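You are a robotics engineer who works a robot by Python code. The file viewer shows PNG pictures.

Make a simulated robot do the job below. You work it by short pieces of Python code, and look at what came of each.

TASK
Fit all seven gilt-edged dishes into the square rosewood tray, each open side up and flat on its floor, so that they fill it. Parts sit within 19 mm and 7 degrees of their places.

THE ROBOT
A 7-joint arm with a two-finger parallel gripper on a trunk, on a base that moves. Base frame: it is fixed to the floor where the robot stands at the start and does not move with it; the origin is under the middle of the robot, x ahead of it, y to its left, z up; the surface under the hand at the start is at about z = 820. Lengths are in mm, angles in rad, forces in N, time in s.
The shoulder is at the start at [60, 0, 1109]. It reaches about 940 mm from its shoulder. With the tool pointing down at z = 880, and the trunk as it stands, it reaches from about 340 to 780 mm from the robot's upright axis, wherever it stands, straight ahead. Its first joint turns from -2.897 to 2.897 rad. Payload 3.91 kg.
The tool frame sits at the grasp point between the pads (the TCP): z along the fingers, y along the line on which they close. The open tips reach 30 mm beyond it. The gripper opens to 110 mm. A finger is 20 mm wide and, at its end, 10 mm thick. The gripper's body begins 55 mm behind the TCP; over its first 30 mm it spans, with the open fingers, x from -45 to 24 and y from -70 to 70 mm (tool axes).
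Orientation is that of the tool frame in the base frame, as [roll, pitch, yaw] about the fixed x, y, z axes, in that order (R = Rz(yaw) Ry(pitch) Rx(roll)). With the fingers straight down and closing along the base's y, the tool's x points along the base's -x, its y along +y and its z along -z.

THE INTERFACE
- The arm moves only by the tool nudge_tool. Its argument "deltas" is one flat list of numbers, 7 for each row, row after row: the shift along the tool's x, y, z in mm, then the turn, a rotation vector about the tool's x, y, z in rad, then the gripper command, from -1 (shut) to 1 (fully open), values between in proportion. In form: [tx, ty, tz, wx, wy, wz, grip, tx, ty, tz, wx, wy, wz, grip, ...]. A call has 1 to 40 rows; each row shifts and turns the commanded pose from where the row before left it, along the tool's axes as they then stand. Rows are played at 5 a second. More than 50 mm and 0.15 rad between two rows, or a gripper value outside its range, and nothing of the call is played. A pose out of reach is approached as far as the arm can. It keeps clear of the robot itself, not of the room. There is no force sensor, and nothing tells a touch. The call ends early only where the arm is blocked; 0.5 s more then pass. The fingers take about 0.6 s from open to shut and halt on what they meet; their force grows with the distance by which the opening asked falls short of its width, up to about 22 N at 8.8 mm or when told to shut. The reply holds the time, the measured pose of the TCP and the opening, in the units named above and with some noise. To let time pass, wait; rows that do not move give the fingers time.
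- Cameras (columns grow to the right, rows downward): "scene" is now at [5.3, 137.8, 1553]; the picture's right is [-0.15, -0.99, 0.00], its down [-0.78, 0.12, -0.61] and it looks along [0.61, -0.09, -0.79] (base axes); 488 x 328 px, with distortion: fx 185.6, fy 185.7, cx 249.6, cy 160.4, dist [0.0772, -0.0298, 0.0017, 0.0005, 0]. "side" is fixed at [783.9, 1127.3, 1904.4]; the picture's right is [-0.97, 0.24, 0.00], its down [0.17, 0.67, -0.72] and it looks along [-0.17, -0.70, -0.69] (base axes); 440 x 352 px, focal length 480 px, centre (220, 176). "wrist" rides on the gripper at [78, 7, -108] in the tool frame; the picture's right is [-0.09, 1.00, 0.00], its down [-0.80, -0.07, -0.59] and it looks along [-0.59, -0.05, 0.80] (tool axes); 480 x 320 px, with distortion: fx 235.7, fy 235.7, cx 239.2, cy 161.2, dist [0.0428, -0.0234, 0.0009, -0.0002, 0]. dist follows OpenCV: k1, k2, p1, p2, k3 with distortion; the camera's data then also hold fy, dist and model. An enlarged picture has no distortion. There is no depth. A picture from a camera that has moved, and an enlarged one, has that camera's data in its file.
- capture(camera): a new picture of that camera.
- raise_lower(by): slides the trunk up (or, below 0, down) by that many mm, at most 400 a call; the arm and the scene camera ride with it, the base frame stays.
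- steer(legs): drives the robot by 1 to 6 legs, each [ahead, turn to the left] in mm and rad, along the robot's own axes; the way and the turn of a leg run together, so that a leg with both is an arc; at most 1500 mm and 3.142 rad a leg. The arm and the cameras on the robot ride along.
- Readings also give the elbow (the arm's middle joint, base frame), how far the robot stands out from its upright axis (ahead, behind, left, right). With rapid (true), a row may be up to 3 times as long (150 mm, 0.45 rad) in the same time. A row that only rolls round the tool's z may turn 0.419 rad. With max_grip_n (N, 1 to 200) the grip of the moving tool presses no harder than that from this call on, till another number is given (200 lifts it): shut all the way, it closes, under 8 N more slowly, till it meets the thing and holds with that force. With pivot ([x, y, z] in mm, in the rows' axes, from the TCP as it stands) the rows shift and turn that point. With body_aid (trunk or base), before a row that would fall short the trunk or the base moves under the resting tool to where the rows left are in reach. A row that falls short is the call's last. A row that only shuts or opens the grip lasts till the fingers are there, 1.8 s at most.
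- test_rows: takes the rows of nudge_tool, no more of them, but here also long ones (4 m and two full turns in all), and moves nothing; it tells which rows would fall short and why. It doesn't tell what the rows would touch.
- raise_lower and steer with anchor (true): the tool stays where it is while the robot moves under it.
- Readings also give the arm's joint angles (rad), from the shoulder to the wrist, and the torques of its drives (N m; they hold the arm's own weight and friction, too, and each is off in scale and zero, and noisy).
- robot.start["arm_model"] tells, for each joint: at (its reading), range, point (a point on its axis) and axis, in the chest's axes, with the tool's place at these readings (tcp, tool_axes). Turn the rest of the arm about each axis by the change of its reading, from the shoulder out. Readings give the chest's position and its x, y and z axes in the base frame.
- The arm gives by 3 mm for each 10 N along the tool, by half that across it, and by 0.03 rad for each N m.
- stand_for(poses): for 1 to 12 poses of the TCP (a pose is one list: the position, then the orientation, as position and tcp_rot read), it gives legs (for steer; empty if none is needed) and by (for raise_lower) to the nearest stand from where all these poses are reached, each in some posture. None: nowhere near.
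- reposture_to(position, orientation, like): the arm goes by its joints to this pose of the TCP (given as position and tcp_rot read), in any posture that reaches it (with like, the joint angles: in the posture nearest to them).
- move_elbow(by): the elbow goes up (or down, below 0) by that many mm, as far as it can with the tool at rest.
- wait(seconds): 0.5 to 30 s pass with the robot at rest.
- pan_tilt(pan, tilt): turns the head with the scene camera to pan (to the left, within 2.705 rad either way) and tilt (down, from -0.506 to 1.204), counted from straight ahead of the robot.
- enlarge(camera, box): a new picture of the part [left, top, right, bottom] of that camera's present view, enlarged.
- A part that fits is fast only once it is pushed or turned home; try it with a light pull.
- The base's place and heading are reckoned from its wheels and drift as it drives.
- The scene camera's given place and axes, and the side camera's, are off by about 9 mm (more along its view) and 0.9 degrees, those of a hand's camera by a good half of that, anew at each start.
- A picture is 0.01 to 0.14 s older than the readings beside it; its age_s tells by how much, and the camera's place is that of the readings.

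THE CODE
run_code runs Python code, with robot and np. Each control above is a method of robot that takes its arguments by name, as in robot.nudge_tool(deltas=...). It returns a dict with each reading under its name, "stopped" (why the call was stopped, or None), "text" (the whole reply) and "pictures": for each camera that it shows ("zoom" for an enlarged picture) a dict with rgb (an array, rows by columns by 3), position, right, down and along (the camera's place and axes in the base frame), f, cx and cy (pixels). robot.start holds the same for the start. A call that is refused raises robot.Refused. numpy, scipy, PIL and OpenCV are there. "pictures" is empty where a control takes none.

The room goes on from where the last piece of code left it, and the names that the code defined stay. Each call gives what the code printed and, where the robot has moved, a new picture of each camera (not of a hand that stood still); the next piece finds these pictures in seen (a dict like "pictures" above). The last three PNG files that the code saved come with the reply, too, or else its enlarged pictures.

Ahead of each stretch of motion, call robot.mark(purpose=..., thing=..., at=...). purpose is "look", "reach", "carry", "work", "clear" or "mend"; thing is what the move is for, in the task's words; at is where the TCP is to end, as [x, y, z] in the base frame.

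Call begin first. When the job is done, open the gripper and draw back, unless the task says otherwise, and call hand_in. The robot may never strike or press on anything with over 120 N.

Request:
begin()

```text
The code runs in /workdir/runs/start0.
time: 0.0
position: [403.5, -242.7, 1128.3]
tcp_rot: [3.141, -0.001, 3.139]
width: 109.6
joint angles: [0.372, 0.171, -0.274, 1.936, 0.054, 1.042, -0.668]
joint torques: [0.09, -11.39, -0.44, -7.43, 0.03, -0.18, -0.04]
elbow: [149.6, -46.2, 1477.3]
trunk travel left (down, up): [-554.0, 56.0]
robot x, y, heading: [3.2, -1.7, -0.001]
stands out: [461.0, 250.0, 258.0, 314.0]
chest position: [1.1, 0.3, 1108.2]
chest axes: [[1.0, 0.0, 0.0], [0.0, 1.0, 0.0], [0.0, 0.0, 1.0]]
head pan, tilt: [-0.148, 0.913]
at 0 s; pictures: scene, wrist, side
```

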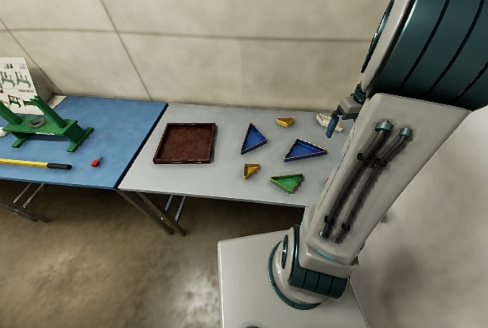

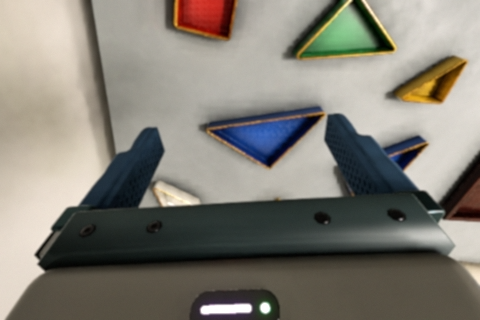

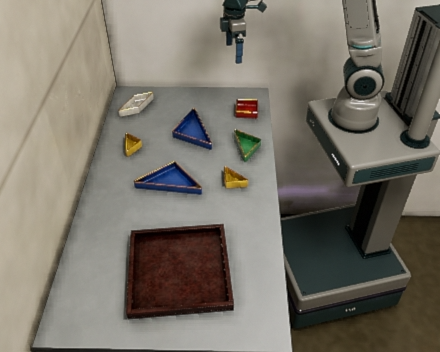

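```python
import cv2, json
from PIL import Image
print(robot.start.keys())
print(robot.start['arm_model'])
for k,v in robot.start['pictures'].items():
    print(k,{a:(b if a!='rgb' else b.shape) for a,b in v.items()})
r=robot.enlarge(camera='side',box=[100,75,280,220])
z=r['pictures']['zoom']; print({a:(b if a!='rgb' else b.shape) for a,b in z.items()})
Image.fromarray(z['rgb']).save('a.png')
r=robot.enlarge(camera='side',box=[100,200,260,330])
Image.fromarray(r['pictures']['zoom']['rgb']).save('b.png')
r=robot.enlarge(camera='scene',box=[140,95,350,215])
Image.fromarray(r['pictures']['zoom']['rgb']).save('c.png')
```

```text
dict_keys(['stopped', 'text', 'time', 'position', 'tcp_rot', 'width', 'joint angles', 'joint torques', 'elbow', 'trunk travel left (down, up)', 'robot x, y, heading', 'stands out', 'chest position', 'chest axes', 'head pan, tilt', 'pictures', 'arm_model'])
{'at': [0.37158, 0.17174, -0.27402, 1.93505, 0.05376, 1.04161, -0.66898], 'range': [[-2.86234, 2.86234], [-1.46608, 2.05949], [-2.56563, 2.56563], [0.03491, 2.56563], [-2.86234, 2.86234], [-2.00713, 2.00713], [-3.00197, 3.00197]], 'point': [[60.0, 0.0, -159.9], [60.0, 0.0, 0.1], [78.1, -7.1, 112.4], [150.2, -46.1, 368.3], [242.2, -116.3, 344.3], [403.4, -243.7, 224.1], [403.4, -243.7, 154.1]], 'axis': [[0.0, 0.0, -1.0], [0.3631, 0.9317, 0.0], [0.1593, -0.0621, 0.9853], [0.598, 0.8002, -0.0462], [0.6772, -0.5353, -0.5048], [0.6202, 0.7845, 0.0001], [0.0001, 0.0001, -1.0]], 'slides': [False, False, False, False, False, False, False], 'tcp': [403.4, -243.7, 19.1], 'tool_axes': [[-1.0, 0.0, -0.0001], [0.0, 1.0, 0.0001], [0.0001, 0.0001, -1.0]]}
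scene {'position': array([   5.3,  137.8, 1553. ]), 'right': array([-0.1482, -0.989 ,  0.    ]), 'down': array([-0.7822,  0.1172, -0.6119]), 'along': array([ 0.6052, -0.0907, -0.7909]), 'f': 185.6, 'cx': 249.6, 'cy': 160.4, 'fy': 185.7, 'dist': array([ 0.0772, -0.0298,  0.0017,  0.0005,  0.    ]), 'model': 'radial', 'age_s': 0.054, 'rgb': (328, 488, 3)}
wrist {'position': array([ 325.2, -237.9, 1237.1]), 'right': array([0.0892, 0.996 , 0.0016]), 'down': array([ 0.8005, -0.0726,  0.595 ]), 'along': array([ 0.5927, -0.0517, -0.8037]), 'f': 235.7, 'cx': 239.2, 'cy': 161.2, 'fy': 235.7, 'dist': array([ 0.0428, -0.0234,  0.0009, -0.0002,  0.    ]), 'model': 'radial', 'age_s': 0.028, 'rgb': (320, 480, 3)}
side {'position': array([ 783.9, 1127.3, 1904.4]), 'right': array([-0.9708,  0.2399,  0.    ]), 'down': array([ 0.1656,  0.6702, -0.7235]), 'along': array([-0.1736, -0.7024, -0.6903]), 'f': 479.6, 'cx': 220.0, 'cy': 176.0, 'age_s': 0.057, 'rgb': (352, 440, 3)}
{'position': array([ 783.9, 1127.3, 1904.4]), 'right': array([-0.9708,  0.2399,  0.    ]), 'down': array([ 0.1656,  0.6702, -0.7235]), 'along': array([-0.1736, -0.7024, -0.6903]), 'f': 1164.2, 'cx': 292.8, 'cy': 245.2, 'age_s': 0.057, 'rgb': (352, 440, 3)}
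at 0 s; pictures: a.png, b.png, c.png
```

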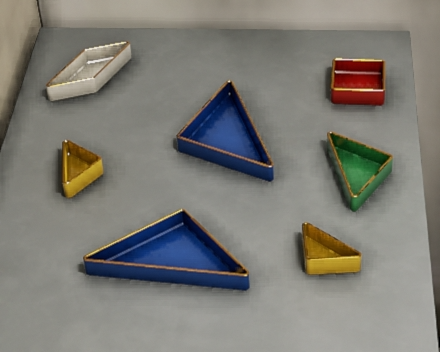

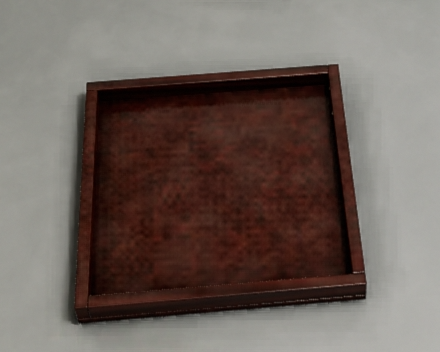

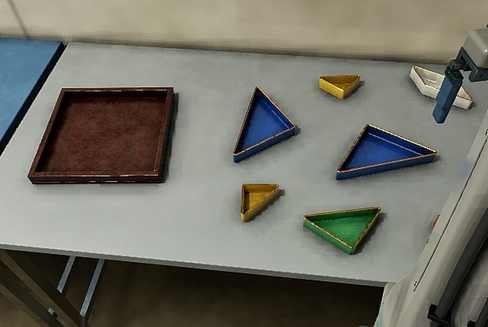

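```python
import pickle
Z={}
def enl(name,cam,box):
    r=robot.enlarge(camera=cam,box=[int(b) for b in box])
    z=r['pictures']['zoom']; Z[name]=z
    return z
def cbox(cx,cy,w,cam):
    h={'side':352/440,'scene':328/488,'wrist':320/480}[cam]*w
    return [cx-w/2,cy-h/2,cx+w/2,cy+h/2]
side_c={'P':(136,103),'S1':(133,145),'L1':(168,178),'L2':(192,130),'Q':(246,108),'M':(247,144),'S2':(235,178)}
for k,(x,y) in side_c.items():
    enl('side_'+k,'side',cbox(x,y,76,'side'))
enl('side_T','side',cbox(180,271,130,'side'))
def mosaic(names,fn,cols=2,s=1):
    ims=[Z[n]['rgb'] for n in names]
    h=max(i.shape[0] for i in ims); w=max(i.shape[1] for i in ims)
    rows=(len(ims)+cols-1)//cols
    M=np.zeros((rows*h,cols*w,3),np.uint8)
    for i,im in enumerate(ims):
        M[(i//cols)*h:(i//cols)*h+im.shape[0],(i%cols)*w:(i%cols)*w+im.shape[1]]=im
    if s!=1: M=cv2.resize(M,None,fx=s,fy=s,interpolation=cv2.INTER_CUBIC)
    Image.fromarray(M).save(fn)
mosaic(['side_P','side_S1','side_L1','side_L2'],'a.png')
mosaic(['side_Q','side_M','side_S2','side_T'],'b.png')
```

```text
at 0 s; pictures: a.png, b.png
```

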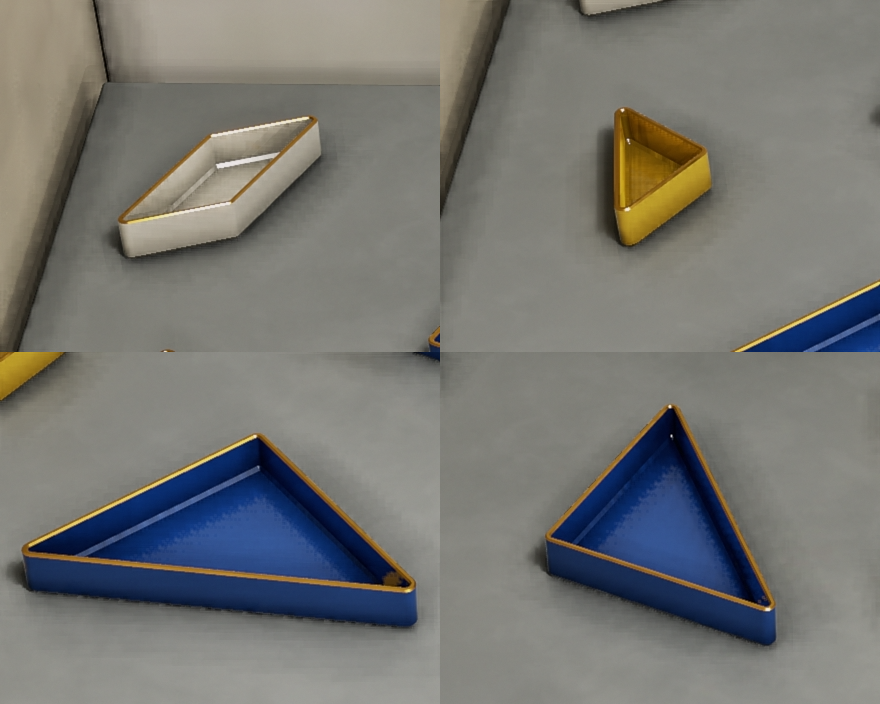

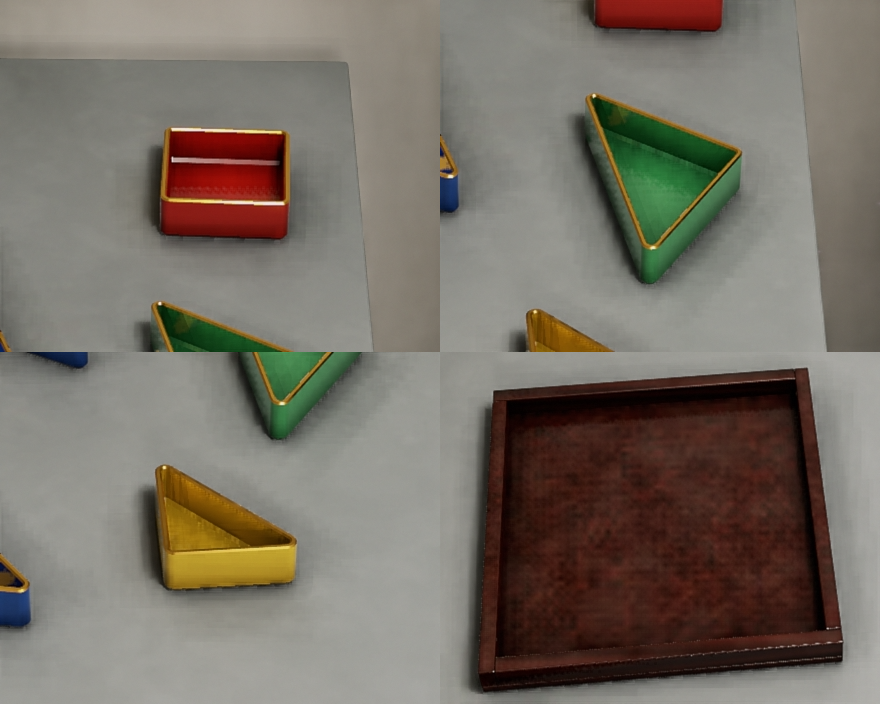

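```python
scene_c={'T':(186,143),'L1':(254,140),'S1':(286,122),'L2':(306,151),'S2':(252,171),'M':(288,182),'P':(329,122)}
for k,(x,y) in scene_c.items():
    enl('scene_'+k,'scene',cbox(x,y,82,'scene'))
mosaic(['scene_T','scene_L1','scene_S1','scene_L2'],'a.png')
mosaic(['scene_S2','scene_M','scene_P'],'b.png')
wr={'Q':(205,40),'M':(345,40),'S2':(430,80),'L2':(266,135),'P':(175,195),'L1':(400,160)}
for k,(x,y) in wr.items():
    b=cbox(x,y,150,'wrist'); 
    if b[1]<0: b[3]-=b[1]; b[1]=0
    if b[2]>480: b[0]-=b[2]-480; b[2]=480
    enl('wr0_'+k,'wrist',b)
mosaic(['wr0_Q','wr0_M','wr0_S2','wr0_L2','wr0_P','wr0_L1'],'c.png')
```

```text
at 0 s; pictures: a.png, b.png, c.png
```

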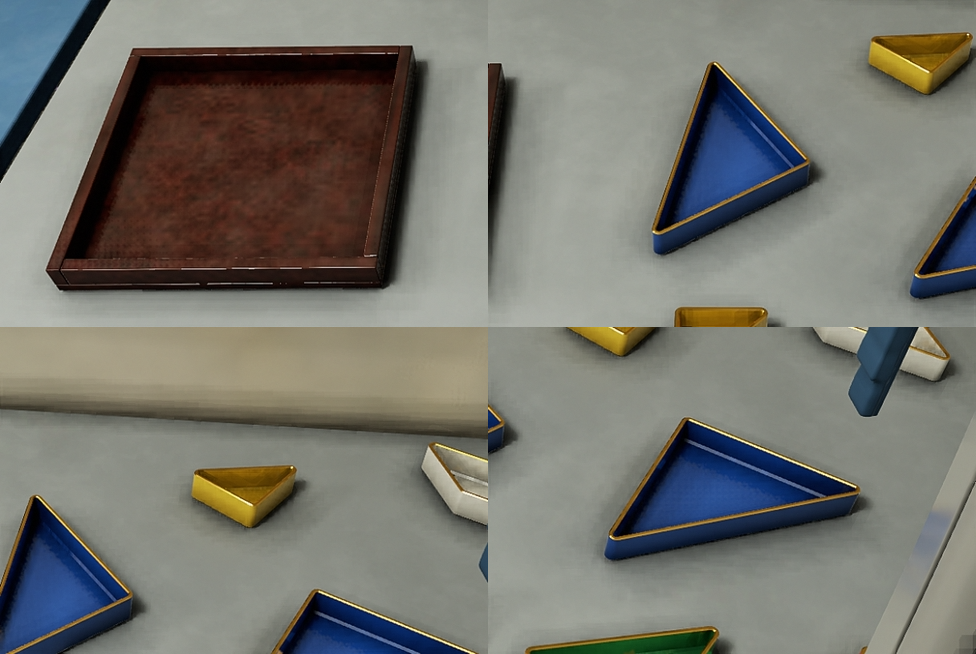

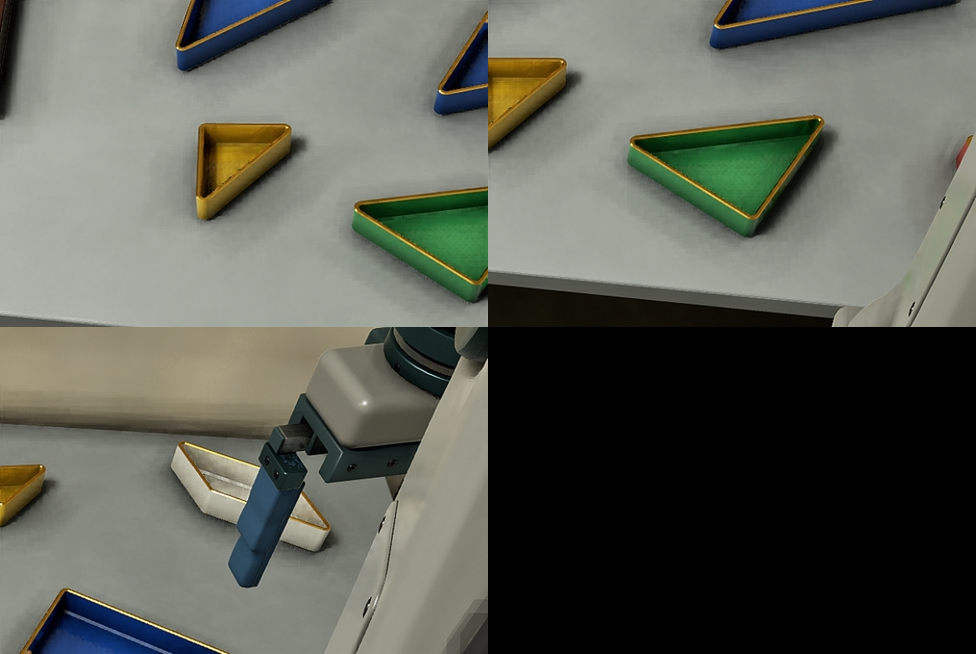

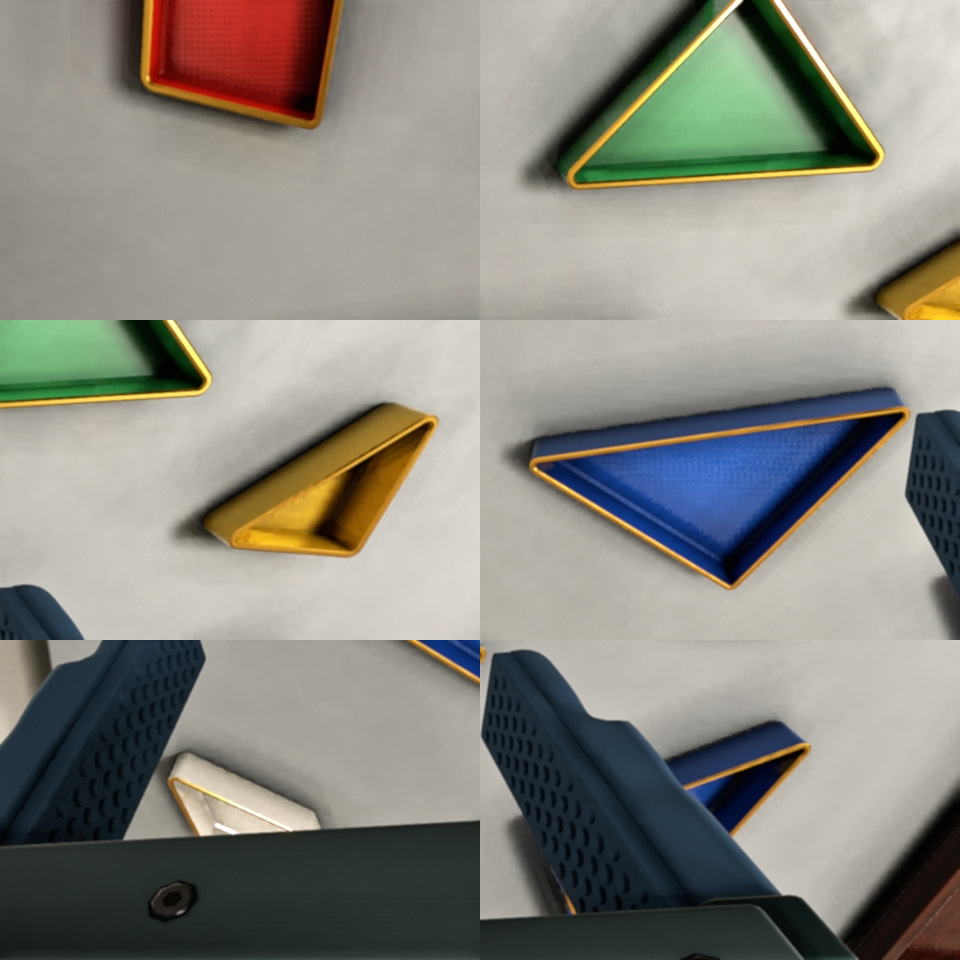

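```python
from scipy.spatial.transform import Rotation as Rot
from scipy.optimize import least_squares
np.set_printoptions(precision=2,suppress=True,linewidth=160)
def camR(c): 
    R=np.array([c['right'],c['down'],c['along']]).T
    u,s,vt=np.linalg.svd(R); return u@vt
def ray(c,u,v):
    d=camR(c)@np.array([(u-c['cx'])/c['f'],(v-c['cy'])/c.get('fy',c['f']),1]); return d
def onz(c,u,v,z):
    d=ray(c,u,v); return c['position']+d*(z-c['position'][2])/d[2]
obs=[]
def add(img,off,d):
    for k,(u,v) in d.items(): obs.append((img,k,u-off[0],v-off[1]))
add('side_P',(0,0),{'P0':(121,219),'P1':(231,203),'P2':(316,118),'P3':(213,136)})
add('side_S1',(440,0),{'S1b':(621,110),'S1r':(704,150),'S1a':(622,210)})
add('side_L1',(0,352),{'L1a':(25,549),'L1r':(258,435),'L1b':(414,586)})
add('side_L2',(440,352),{'L2b':(671,406),'L2r':(548,539),'L2a':(772,607)})
add('side_Q',(0,0),{'Q0':(166,130),'Q1':(288,133),'Q2':(288,203),'Q3':(163,199)})
add('side_M',(440,0),{'Mb':(590,96),'Mr':(740,152),'Ma':(650,247)})
add('side_S2',(0,352),{'S2b':(161,467),'S2a':(295,541),'S2r':(167,551)})
add('side_T',(440,352),{'T0':(494,391),'T1':(807,369),'T2':(842,642),'T3':(479,673),'t0':(507,402),'t1':(796,379),'t2':(826,629),'t3':(495,657)})
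add('scene_T',(0,0),{'T3':(132,48),'T0':(412,45),'T1':(378,268),'T2':(47,270),'t0':(399,54),'t1':(364,256),'t2':(63,258)})
add('scene_L1',(488,0),{'L1a':(713,63),'L1r':(808,162),'L1b':(655,233)})
add('scene_S1',(0,327),{'S1a':(194,472),'S1b':(295,467),'S1r':(249,505)})
add('scene_L2',(488,327),{'L2r':(685,420),'L2b':(859,490),'L2a':(610,537)})
add('scene_S2',(0,0),{'S2r':(201,125),'S2b':(290,126),'S2a':(201,198)})
add('scene_M',(488,0),{'Ma':(631,141),'Mb':(822,117),'Mr':(753,219)})
add('scene_P',(0,327),{'P0':(181,443),'P1':(209,489),'P2':(329,529)})
add('wr0_Q',(0,0),{'Q0':(146,82),'Q3':(316,124)})
add('wr0_M',(480,0),{'Mb':(570,183),'Ma':(881,162)})
add('wr0_S2',(0,320),{'S2b':(235,544),'S2a':(436,420),'S2r':(354,553)})
add('wr0_L2',(480,320),{'L2b':(532,465),'L2a':(907,411),'L2r':(732,587)})
add('wr0_P',(0,640),{'P2':(170,780)})
add('wr0_L1',(480,640),{'L1b':(809,746)})
print({k:Z[k]['rgb'].shape for k in Z})
for img,k,u,v in sorted(obs,key=lambda o:o[1]):
    print(k,img,onz(Z[img],u,v,848))
```

```text
{'side_P': (352, 440, 3), 'side_S1': (352, 440, 3), 'side_L1': (352, 440, 3), 'side_L2': (352, 440, 3), 'side_Q': (352, 440, 3), 'side_M': (352, 440, 3), 'side_S2': (352, 440, 3), 'side_T': (352, 440, 3), 'scene_T': (327, 488, 3), 'scene_L1': (327, 488, 3), 'scene_S1': (327, 488, 3), 'scene_L2': (327, 488, 3), 'scene_S2': (327, 488, 3), 'scene_M': (327, 488, 3), 'scene_P': (327, 488, 3), 'wr0_Q': (320, 480, 3), 'wr0_M': (320, 480, 3), 'wr0_S2': (320, 480, 3), 'wr0_L2': (320, 480, 3), 'wr0_P': (320, 480, 3), 'wr0_L1': (320, 480, 3)}
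L1a side_L1 [786.75  10.34 848.  ]
L1a scene_L1 [811.87  10.37 848.  ]
L1b side_L1 [586.33  89.31 848.  ]
L1b scene_L1 [608.37  90.71 848.  ]
L1b wr0_L1 [601.36 101.58 848.  ]
L1r side_L1 [646.88 -51.19 848.  ]
L1r scene_L1 [670.1  -52.57 848.  ]
L2a side_L2 [ 507.76 -113.23  848.  ]
L2a scene_L2 [ 532.25 -112.85  848.  ]
L2a wr0_L2 [ 520.46 -102.5   848.  ]
L2b side_L2 [ 525.12 -327.18  848.  ]
L2b scene_L2 [ 550.17 -332.65  848.  ]
L2b wr0_L2 [ 535.41 -316.38  848.  ]
L2r side_L2 [ 626.22 -209.47  848.  ]
L2r scene_L2 [ 650.64 -213.04  848.  ]
L2r wr0_L2 [ 636.89 -201.28  848.  ]
Ma side_M [412.96 -22.1  848.  ]
Ma scene_M [434.5  -21.91 848.  ]
Ma wr0_M [426.49  -9.82 848.  ]
Mb side_M [ 409.81 -166.37  848.  ]
Mb scene_M [ 434.05 -170.12  848.  ]
Mb wr0_M [ 422.75 -155.75  848.  ]
Mr side_M [336.47 -92.35 848.  ]
Mr scene_M [357.49 -93.61 848.  ]
P0 side_P [ 798.89 -384.41  848.  ]
P0 scene_P [ 830.63 -389.99  848.  ]
P1 side_P [ 727.77 -385.    848.  ]
P1 scene_P [ 760.98 -391.16  848.  ]
P2 side_P [ 660.21 -469.3   848.  ]
P2 scene_P [ 691.52 -479.37  848.  ]
P2 wr0_P [ 671.   -460.01  848.  ]
P3 side_P [ 730.32 -464.58  848.  ]
Q0 side_Q [ 354.56 -344.32  848.  ]
Q0 wr0_Q [ 363.98 -331.92  848.  ]
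Q1 side_Q [ 276.94 -321.58  848.  ]
Q2 side_Q [ 300.01 -246.8   848.  ]
Q3 side_Q [ 376.85 -270.25  848.  ]
Q3 wr0_Q [ 387.65 -258.01  848.  ]
S1a side_S1 [ 795.27 -145.19  848.  ]
S1a scene_S1 [ 823.96 -147.05  848.  ]
S1b side_S1 [ 786.23 -239.42  848.  ]
S1b scene_S1 [ 816.67 -245.85  848.  ]
S1r side_S1 [ 741.8  -188.91  848.  ]
S1r scene_S1 [ 769.92 -186.93  848.  ]
S2a side_S2 [436.36  90.45 848.  ]
S2a scene_S2 [459.04  91.78 848.  ]
S2a wr0_S2 [451.87 104.58 848.  ]
S2b side_S2 [492.9   14.69 848.  ]
S2b scene_S2 [515.68  13.09 848.  ]
S2b wr0_S2 [508.01  27.47 848.  ]
S2r side_S2 [506.46  81.21 848.  ]
S2r scene_S2 [527.1   82.69 848.  ]
S2r wr0_S2 [518.99  92.86 848.  ]
T0 side_T [818.77 210.11 848.  ]
T0 scene_T [842.15 210.52 848.  ]
T1 side_T [556.84 249.81 848.  ]
T1 scene_T [575.31 247.31 848.  ]
T2 side_T [596.35 511.34 848.  ]
T2 scene_T [612.7  510.57 848.  ]
T3 side_T [858.28 472.78 848.  ]
T3 scene_T [877.32 474.17 848.  ]
t0 side_T [809.51 224.68 848.  ]
t0 scene_T [831.12 223.15 848.  ]
t1 side_T [568.63 258.35 848.  ]
t1 scene_T [589.44 258.34 848.  ]
t2 side_T [605.02 497.99 848.  ]
t2 scene_T [623.52 499.75 848.  ]
t3 side_T [845.59 462.51 848.  ]
at 0 s; pictures: none, as the robot has not moved
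```

```python
add('side_P',(0,0),{'P1_':(238,236),'P2_':(321,153)})
add('side_S1',(440,0),{'S1a_':(627,245)})
add('side_L1',(0,352),{'L1b_':(414,625)})
add('side_M',(440,0),{'Ma_':(649,282)})
add('side_T',(440,352),{'T3_':(482,691),'T2_':(842,661)})
add('scene_T',(0,0),{'T2_':(58,290),'T1_':(385,287)})
add('scene_L1',(488,0),{'L1b_':(660,253)})
add('scene_S1',(0,327),{'S1r_':(250,527)})
names=sorted({o[1].rstrip('_') for o in obs})
def proj(c,P,dp=None):
    R=camR(c); p=c['position']
    if dp is not None:
        p=p+R@dp[:3]; R=R@Rot.from_rotvec(dp[3:]).as_matrix()
    q=(np.atleast_2d(P)-p)@R
    return np.c_[c['cx']+c['f']*q[:,0]/q[:,2], c['cy']+c.get('fy',c['f'])*q[:,1]/q[:,2]]
x0=np.zeros(18+3+2*len(names)); x0[18:21]=[848,845,820]
for i,n in enumerate(names):
    o=[o for o in obs if o[1]==n][0]; x0[21+2*i:23+2*i]=onz(Z[o[0]],o[2],o[3],848)[:2]
ci={'sid':0,'sce':6,'wr0':12}
def res(x):
    r=[]
    for img,k,u,v in obs:
        i=names.index(k.rstrip('_'))
        z=x[20] if k.endswith('_') else (x[19] if k[0] in 'Tt' else x[18])
        j=ci[img[:3]]
        r+=list((proj(Z[img],np.r_[x[21+2*i:23+2*i],z],x[j:j+6])[0]-[u,v])/2)
    for j,s in ((0,1),(6,1),(12,.55)):
        r+=list(x[j:j+3]/(np.array([5,5,8])*s))+list(x[j+3:j+6]/(0.009*s))
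    r.append((x[20]-820)/5)
    return np.array(r)
s=least_squares(res,x0,loss='soft_l1'); x=s.x
print(x[:18].reshape(3,6)*[1,1,1,57.3,57.3,57.3],x[18:21],np.sqrt(np.mean(s.fun**2)))
C0={n:x[21+2*i:23+2*i] for i,n in enumerate(names)}
for n in names: print(n,C0[n])
xc=x.copy()
```

```text
[[-3.18  1.63  0.45 -0.09 -0.14  0.09]
 [-1.29  3.73  1.33 -0.34 -0.27  0.4 ]
 [-0.58 -0.15 -0.55 -0.    0.05 -0.44]] [851.68 850.29 824.2 ] 0.46313047009639674
L1a [793.91  17.74]
L1b [595.2   97.05]
L1r [654.78 -43.42]
L2a [ 517.2  -104.09]
L2b [ 533.86 -316.79]
L2r [ 633.92 -201.14]
Ma [422.92 -13.65]
Mb [ 420.45 -157.86]
Mr [346.76 -83.35]
P0 [ 806.43 -373.75]
P1 [ 735.46 -374.61]
P2 [ 668.67 -458.26]
P3 [ 738.3  -453.83]
Q0 [ 364.02 -333.11]
Q1 [ 288.26 -310.29]
Q2 [ 311.05 -236.21]
Q3 [ 386.82 -259.55]
S1a [ 803.   -136.93]
S1b [ 793.72 -231.53]
S1r [ 749.46 -179.23]
S2a [446.98  98.83]
S2b [502.66  22.76]
S2r [514.79  88.79]
T0 [826.03 214.96]
T1 [564.77 252.39]
T2 [603.98 514.93]
T3 [865.46 476.  ]
t0 [816.47 228.33]
t1 [577.52 263.25]
t2 [613.35 502.26]
t3 [852.37 466.  ]
at 0 s; pictures: none, as the robot has not moved
```

```python
def gam(im,g=0.5): return (255*(im/255.)**g).astype(np.uint8)
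for n,(x_,y_) in {'T0':(140,240),'T1':(215,235),'T2':(222,302),'T3':(137,308)}.items():
    enl('side_c'+n,'side',cbox(x_,y_,50,'side'))
for n,(x_,y_) in {'T3':(172,129),'T0':(210,129),'T1':(206,158),'T2':(163,158)}.items():
    enl('scene_c'+n,'scene',cbox(x_,y_,40,'scene'))
mosaic(['side_cT0','side_cT1','side_cT3','side_cT2'],'a.png')
mosaic(['scene_cT3','scene_cT0','scene_cT2','scene_cT1'],'b.png')
for f in 'ab':
    Image.fromarray(gam(np.array(Image.open(f+'.png')))).save(f+'.png')
print(Z['side_cT0']['f'],Z['scene_cT0']['f'])
```

```text
4220.2 2258.0
at 0 s; pictures: a.png, b.png
```

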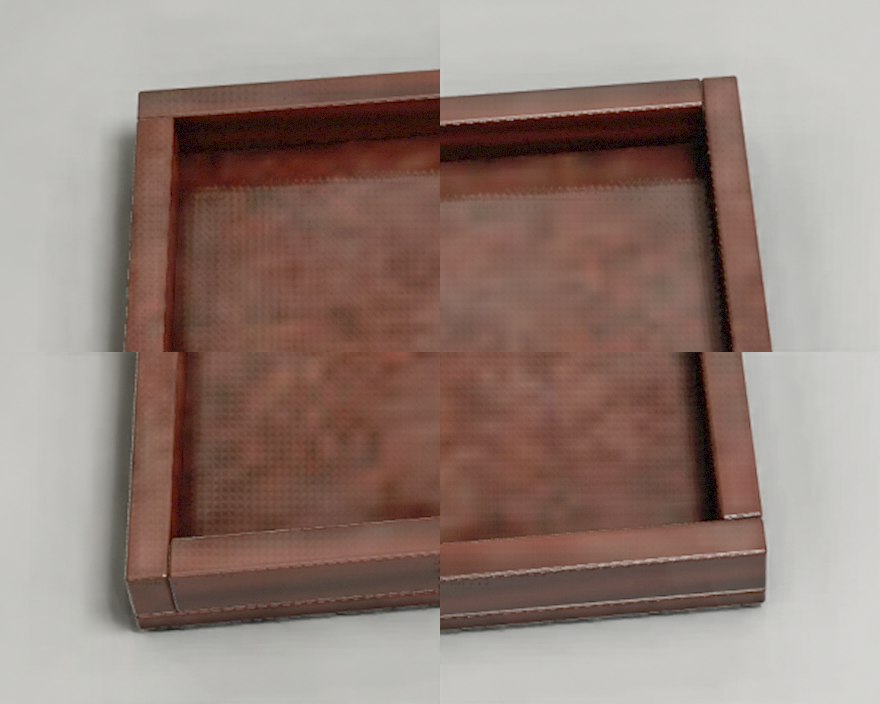

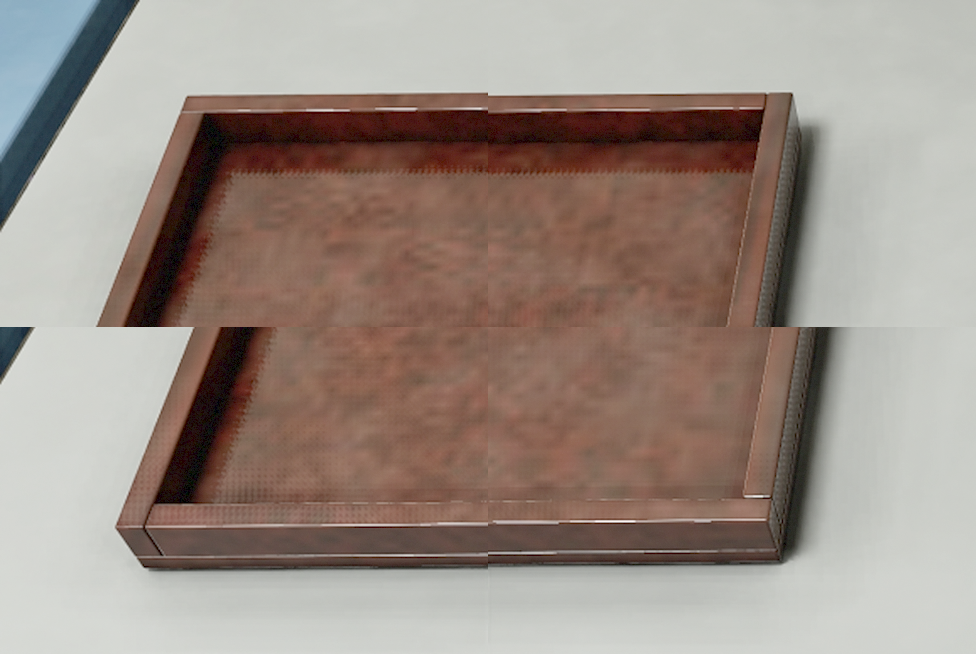

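```python
rs=[robot.capture(camera='wrist') for i in range(6)]
print(rs[0].keys()); print(rs[0]['text'])
for r in rs: print(r.get('position'),r.get('tcp_rot'),r['pictures']['wrist']['position'],r['pictures']['wrist']['along']*100, r.get('time'))
def corr(c,dp):
    R=camR(c); c2=dict(c); c2['position']=c['position']+R@dp[:3]; R=R@Rot.from_rotvec(dp[3:]).as_matrix()
    c2['right'],c2['down'],c2['along']=R.T; return c2
sd=corr(robot.start['pictures']['side'],xc[:6])
for n,p in {'near right corner':(270,88),'near left':(291,350),'far right':(115,87),'far left':(37,348)}.items(): print(n,onz(sd,*p,824))
enl('side_base','side',[250,130,440,340]); enl('scene_base','scene',[80,150,380,328]); enl('side_top','side',[270,0,440,200])
mosaic(['side_base','side_top'],'a.png',s=1.5); mosaic(['scene_base'],'b.png',cols=1,s=1.5)
```

```text
dict_keys(['stopped', 'text', 'taken', 'pictures'])
taken
None None [ 325.2 -237.9 1237.1] [ 59.27  -5.17 -80.37] None
None None [ 325.2 -237.9 1237.1] [ 59.27  -5.17 -80.37] None
None None [ 325.2 -237.9 1237.1] [ 59.27  -5.17 -80.37] None
None None [ 325.2 -237.9 1237.1] [ 59.27  -5.17 -80.37] None
None None [ 325.2 -237.9 1237.1] [ 59.27  -5.17 -80.37] None
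None None [ 325.2 -237.9 1237.1] [ 59.27  -5.17 -80.37] None
near right corner [ 202.75 -416.53  824.  ]
near left [499.95 648.74 824.  ]
far right [ 807.67 -575.76  824.  ]
far left [1082.15  499.32  824.  ]
at 0 s; pictures: a.png, b.png
```

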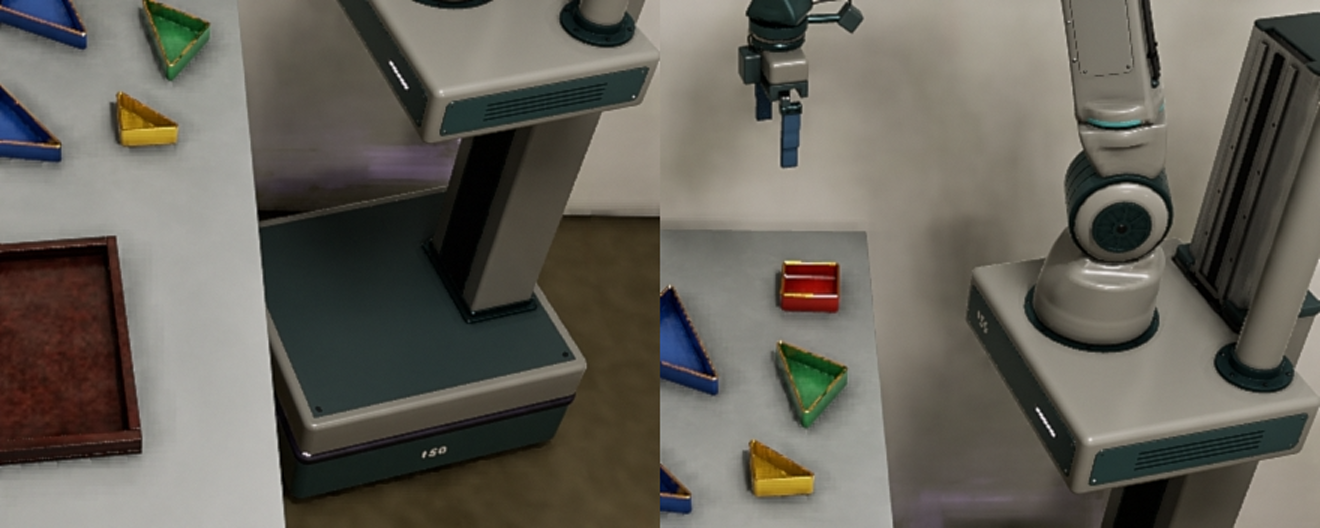

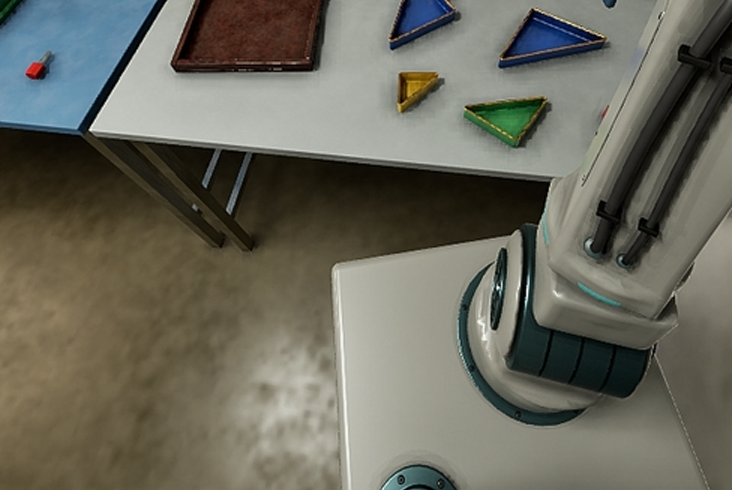

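```python
def tri(cams,uvs):
    A=np.zeros((3,3));b=np.zeros(3)
    for c,uv in zip(cams,uvs):
        d=ray(c,*uv); d/=np.linalg.norm(d); M=np.eye(3)-np.outer(d,d); A+=M; b+=M@c['position']
    return np.linalg.solve(A,b)
st=corr(Z['side_top'],xc[:6]); sb=corr(Z['scene_base'],xc[6:12])
p=tri([st,sb],[((1068-660)/1.5,443/1.5),(333/1.5,265/1.5)]); print('front left top',p)
print('front right top',onz(st,(973-660)/1.5,268/1.5,p[2]))
for z in range(850,900,10): print(z,proj(st,[p[0],p[1],z])[0]*1.5+[660,0])
am=robot.start['arm_model']; q0=np.array(am['at']); AX=np.array(am['axis']); AX/=np.linalg.norm(AX,axis=1)[:,None]; PT=np.array(am['point']); RNG=np.array(am['range'])
T0=np.eye(4); T0[:3,:3]=np.array(am['tool_axes']).T; T0[:3,3]=am['tcp']
def fk(q,allj=False):
    T=np.eye(4); pts=[]; axs=[]
    for i in range(7):
        pts.append(T[:3,:3]@PT[i]+T[:3,3]); axs.append(T[:3,:3]@AX[i])
        R=Rot.from_rotvec(AX[i]*(q[i]-q0[i])).as_matrix(); M=np.eye(4); M[:3,:3]=R; M[:3,3]=PT[i]-R@PT[i]; T=T@M
    return (T@T0,np.array(pts),np.array(axs)) if allj else T@T0
for q4 in (0.035,0.2,0.4,0.6,0.8,1.0,2.3,2.565):
    q=q0.copy(); q[3]=q4; _,pts,_=fk(q,True); print(q4,np.linalg.norm(pts[5]-pts[1]))
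def Rdown(phi):
    # phi: heading of the tool's x axis in the base frame
    c,s=np.cos(phi),np.sin(phi); return np.array([[c,s,0],[s,-c,0],[0,0,-1.]])
def pose6(p,phi): return list(map(float,p))+list(Rot.from_matrix(Rdown(phi)).as_euler('xyz'))
r=robot.stand_for(poses=[pose6([700,-415,860],np.pi),pose6([421,-85,860],np.pi/2),pose6([750,400,870],np.pi),pose6([375,-296,860],np.pi)]); print(r['text'])
```

```text
front left top [178.16 211.72 940.49]
front right top [ 162.49 -137.8   940.49]
850 [1061.33  502.91]
860 [1062.83  496.86]
870 [1064.33  490.75]
880 [1065.85  484.59]
890 [1067.39  478.36]
0.035 731.2586331778105
0.2 733.941372488316
0.4 730.5116811091864
0.6 719.7952637973196
0.8 701.8997571976831
1.0 677.0049842571166
2.3 368.1038186094567
2.565 281.3762214726952
legs: [[0.0, 0.197], [382.4, 0.0], [0.0, -0.197]]
by: -300.0
at 0 s; pictures: scene, wrist, side
```

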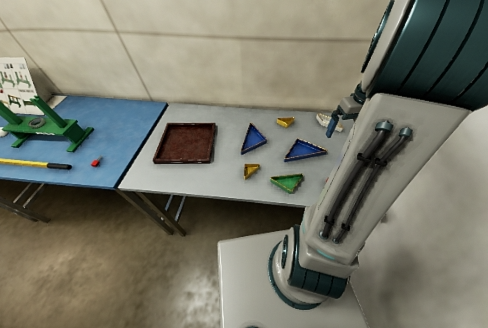

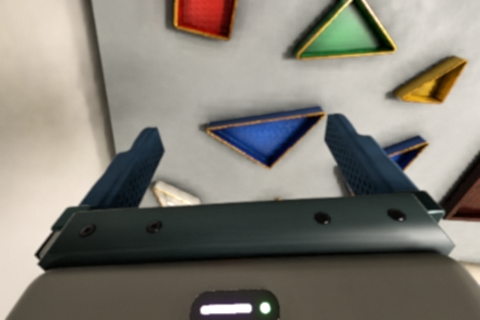

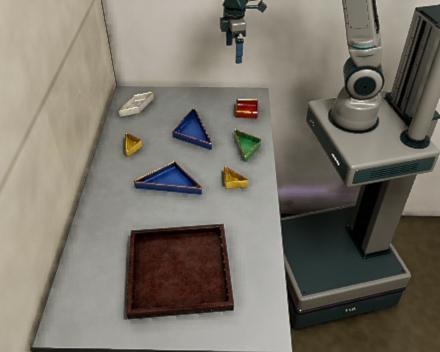

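```python
a=enl('t1','wrist',[360,20,420,60]); b=enl('t2','wrist',[285,30,345,70]); c=enl('t3','wrist',[165,5,245,58]); d=enl('t4','wrist',[275,95,335,135])
mosaic(['t1','t2','t3','t4'],'a.png')
enl('t1','side',[180,175,210,199]); enl('t2','side',[230,95,262,121]); enl('t3','side',[130,170,160,194]); enl('t4','side',[220,163,252,189])
mosaic(['t1','t2','t3','t4'],'b.png')
```

```text
at 0 s; pictures: a.png, b.png
```

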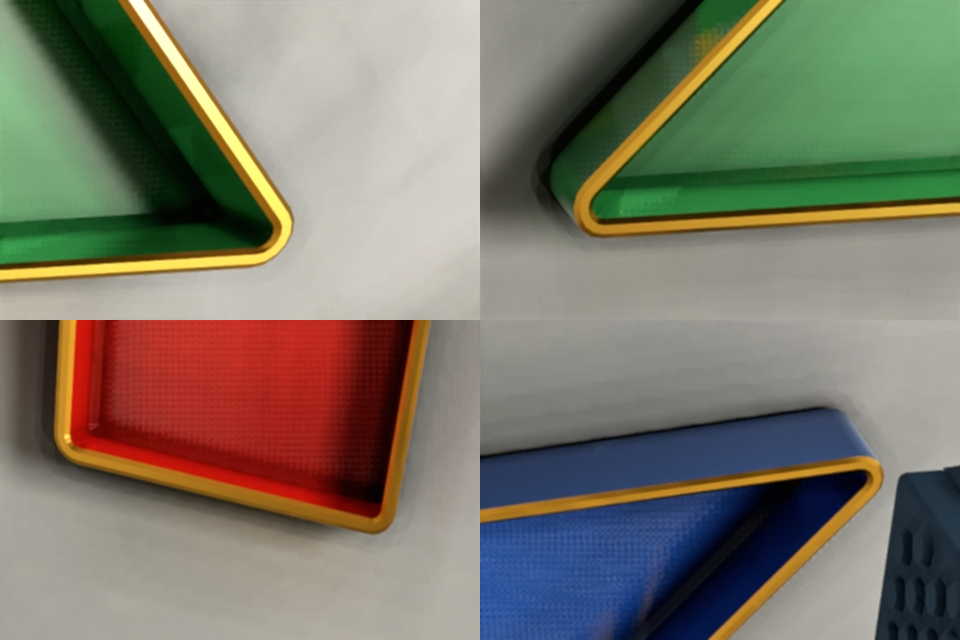

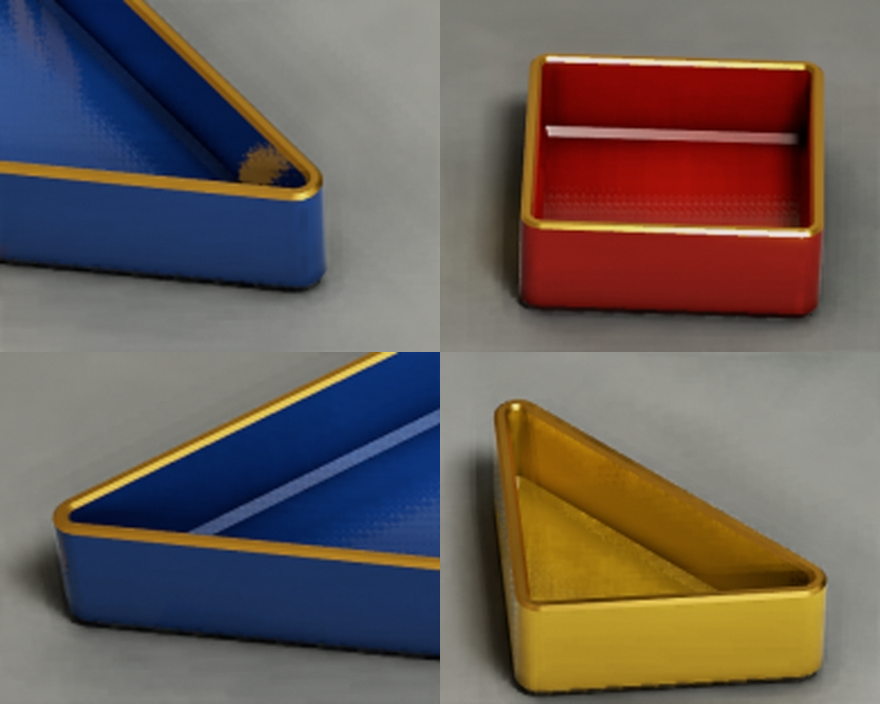

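```python
lib = r'''
import numpy as np, cv2
from PIL import Image
from scipy.spatial.transform import Rotation as Rot
from scipy.ndimage import gaussian_filter1d, map_coordinates
s2=np.sqrt(2)
# nominal shapes, counter-clockwise, unit = side of the whole square; origin at the centroid
SH={'L':np.array([[-.5,0],[.5,0],[0,.5]]),'M':np.array([[-.5,0],[.5,0],[0,.5]])/s2,'S':np.array([[-.25,0],[.25,0],[0,.25]]),
    'Q':np.array([[-1,-1],[1,-1],[1,1],[-1,1]])/(4*s2),'P':np.array([[0,0],[.5,0],[.75,.25],[.25,.25]]),'p':np.array([[.25,0],[.75,0],[.5,.25],[0,.25]]),
    'T':np.array([[-.5,-.5],[.5,-.5],[.5,.5],[-.5,.5]])}
SH={k:v-v.mean(0) for k,v in SH.items()}
def R2(a): return np.array([[np.cos(a),-np.sin(a)],[np.sin(a),np.cos(a)]])
def normals(V):
    E=np.roll(V,-1,0)-V; E=E/np.linalg.norm(E,axis=1)[:,None]; return np.c_[E[:,1],-E[:,0]]
def inset(V,d):
    n=normals(V); m=np.roll(n,1,0); return V-d*(n+m)/(1+(n*m).sum(1))[:,None]
def place(V,p): return V@R2(p[2]).T+np.asarray(p[:2])
def rounded(V,r,k=6):
    W=inset(V,r); n=normals(V); out=[]
    for i in range(len(V)):
        a0=np.arctan2(n[i-1,1],n[i-1,0]); a1=np.arctan2(n[i,1],n[i,0]); a1=a0+(a1-a0)%(2*np.pi)
        for a in np.linspace(a0,a1,k): out.append(W[i]+r*np.array([np.cos(a),np.sin(a)]))
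    return np.array(out)
def camR(c):
    R=np.array([c['right'],c['down'],c['along']]).T
    u,s,vt=np.linalg.svd(R); return u@vt
def projc(c,P):
    q=(np.atleast_2d(P)-c['position'])@camR(c); x=q[:,0]/q[:,2]; y=q[:,1]/q[:,2]
    if 'dist' in c and c['dist'] is not None:
        k1,k2,p1,p2,k3=c['dist']; r2=x*x+y*y; g=1+k1*r2+k2*r2*r2
        x,y=x*g+2*p1*x*y+p2*(r2+2*x*x),y*g+p1*(r2+2*y*y)+2*p2*x*y
        x=np.where(r2>2.6,1e3,x)
    x=np.where(q[:,2]>0,x,1e3)
    return np.c_[c['cx']+c['f']*x,c['cy']+c.get('fy',c['f'])*y]
def strip(c,A,B,n,offs,k=14):
    # mean colour profile across the 3D segment A-B, along the 3D direction n
    t=np.linspace(0,1,k); P=A[None,None]+t[:,None,None]*(B-A)+offs[None,:,None]*n
    uv=projc(c,P.reshape(-1,3)); H,W=c['rgb'].shape[:2]
    if uv[:,0].min()<1 or uv[:,1].min()<1 or uv[:,0].max()>W-2 or uv[:,1].max()>H-2: return None
    if c.get('mask') is not None and c['mask'][uv[:,1].astype(int),uv[:,0].astype(int)].any(): return None
    im=c['rgb']
    S=np.stack([map_coordinates(im[...,j].astype(np.float32),[uv[:,1]-PIX,uv[:,0]-PIX],order=1) for j in range(3)],-1)
    return S.reshape(k,len(offs),3).mean(0)
PIX=0.5
def goldness(p):
    R,G,B=p.T+1.0
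    g=np.clip((R-B)/R/0.45,0,1)*np.clip(1-(np.abs(G/R-0.76)-0.17)/0.12,0,1)*np.clip(R/90,0,1)
    return np.maximum(g,np.clip((np.minimum(R,G)-225)/20,0,1))
def find_band(c,A,B,n,rng=2.0,w0=2.9):
    mid=(A+B)/2; v=c['position']-mid; e=(B-A)/np.linalg.norm(B-A); v=v-e*(v@e); v/=np.linalg.norm(v)
    m=np.cross(e,v); m*=np.sign(m@n)          # across the band, square to the view
    offs=np.arange(-rng-2.6,rng+2.61,0.05); p=strip(c,A,B,m,offs)
    if p is None: return None
    g=np.linalg.norm(gaussian_filter1d(np.sqrt(p+5),2,axis=0,order=1),axis=1); gl=goldness(p)
    g=np.sqrt(g); best=None; cs=np.r_[0,np.cumsum(gl)]
    for w in range(int((w0-.55)/.05),int((w0+.5)/.05)):
        i=np.arange(8,len(offs)-w-9); ins=(cs[i+w]-cs[i])/w; out=((cs[i-2]-cs[i-8])+(cs[i+w+8]-cs[i+w+2]))/12
        cen=(offs[i]+offs[i+w])/2
        sc=(g[i]+g[i+w])*(0.3+ins)*(1.3-0.6*out)*(np.abs(cen)<=rng); j=sc.argmax()
        if best is None or sc[j]>best[0]: best=(sc[j],cen[j],w*.05,ins[j],out[j])
    if best[3]<0.55: return None
    return mid+m*best[1],best
def find_edge(c,A,B,n,rng=2.0,sign=0):
    mid=(A+B)/2; v=c['position']-mid; e=(B-A)/np.linalg.norm(B-A); v=v-e*(v@e); v/=np.linalg.norm(v)
    m=np.cross(e,v); m*=np.sign(m@n)
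    offs=np.arange(-rng-.6,rng+.61,0.05); p=strip(c,A,B,m,offs)
    if p is None: return None
    d=gaussian_filter1d(p,3,axis=0,order=1); g=np.linalg.norm(d,axis=1)
    if sign: g=g*(np.sign(d.sum(1))==sign)
    g[np.abs(offs)>rng]=0; j=g.argmax()
    if g[j]<0.15 or abs(offs[j])>rng-0.08: return None
    return mid+m*offs[j],(g[j],offs[j])
def camray(c,P):
    q=(P-c['position'])@camR(c); return q/np.linalg.norm(q)
'''
open('lib.py','w').write(lib); exec(lib)
def fitpose(V,W):
    a=V-V.mean(0); b=W-W.mean(0); th=np.arctan2((a[:,0]*b[:,1]-a[:,1]*b[:,0]).sum(),(a*b).sum())
    return np.r_[W.mean(0)-R2(th)@V.mean(0),th]
def apex(V,r):
    W=inset(V,r); d=V-W; return W+r*d/np.linalg.norm(d,axis=1)[:,None]
def area(V): return .5*np.sum(V[:,0]*np.roll(V[:,1],-1)-V[:,1]*np.roll(V[:,0],-1))
shape={'L1':'L','L2':'L','M':'M','S1':'S','S2':'S','Q':'Q','T':'T'}
pts={}
for n in ['L1','L2','M','S1','S2']:
    W=np.array([C0[n+'a'],C0[n+'b'],C0[n+'r']]); 
    if area(W)<0: W=W[[1,0,2]]
    pts[n]=W
for n,pre in (('Q','Q'),('P','P'),('T','t')):
    W=np.array([C0[pre+str(i)] for i in range(4)])
    if area(W)<0: W=W[::-1]
    pts[n]=W
best=[]
for sh in 'Pp':
    for k in range(2):
        V=apex(inset(SH[sh]*238,2.5),3.5); W=np.roll(pts['P'],k,0); p=fitpose(V,W); best.append((np.abs(place(V,p)-W).max(),sh,k))
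print(best); _,shape['P'],k=min(best); pts['P']=np.roll(pts['P'],k,0)
pose={}
for n in shape:
    V=SH['T']*241.5 if n=='T' else apex(inset(SH[shape[n]]*238,2.5),3.5)
    pose[n]=fitpose(V,pts[n]); print(n,pose[n][:2],np.degrees(pose[n][2]),np.abs(place(V,pose[n])-pts[n]).max())
```

```text
[(np.float64(29.153548368734278), 'P', 0), (np.float64(43.143746623412824), 'P', 1), (np.float64(41.75822849788756), 'p', 0), (np.float64(1.3868480711199709), 'p', 1)]
L1 [681.83  25.13] 158.29901562524424 0.9725663828381812
L2 [ 560.22 -207.45] -85.4120764582457 1.2415419915740245
M [398.15 -84.99] 88.79253124670026 1.050568841446859
S1 [ 783.5  -182.71] 84.33532324445774 0.7400099726189637
S2 [486.97  69.28] -54.111630761289 1.4613571392387321
Q [ 337.54 -284.79] 162.9490173521157 1.1235887842329362
T [714.93 364.96] 171.48635456779812 0.667675909029839
P [ 737.22 -415.11] 49.23878302075838 1.3868480711199709
at 0 s; pictures: none, as the robot has not moved
```

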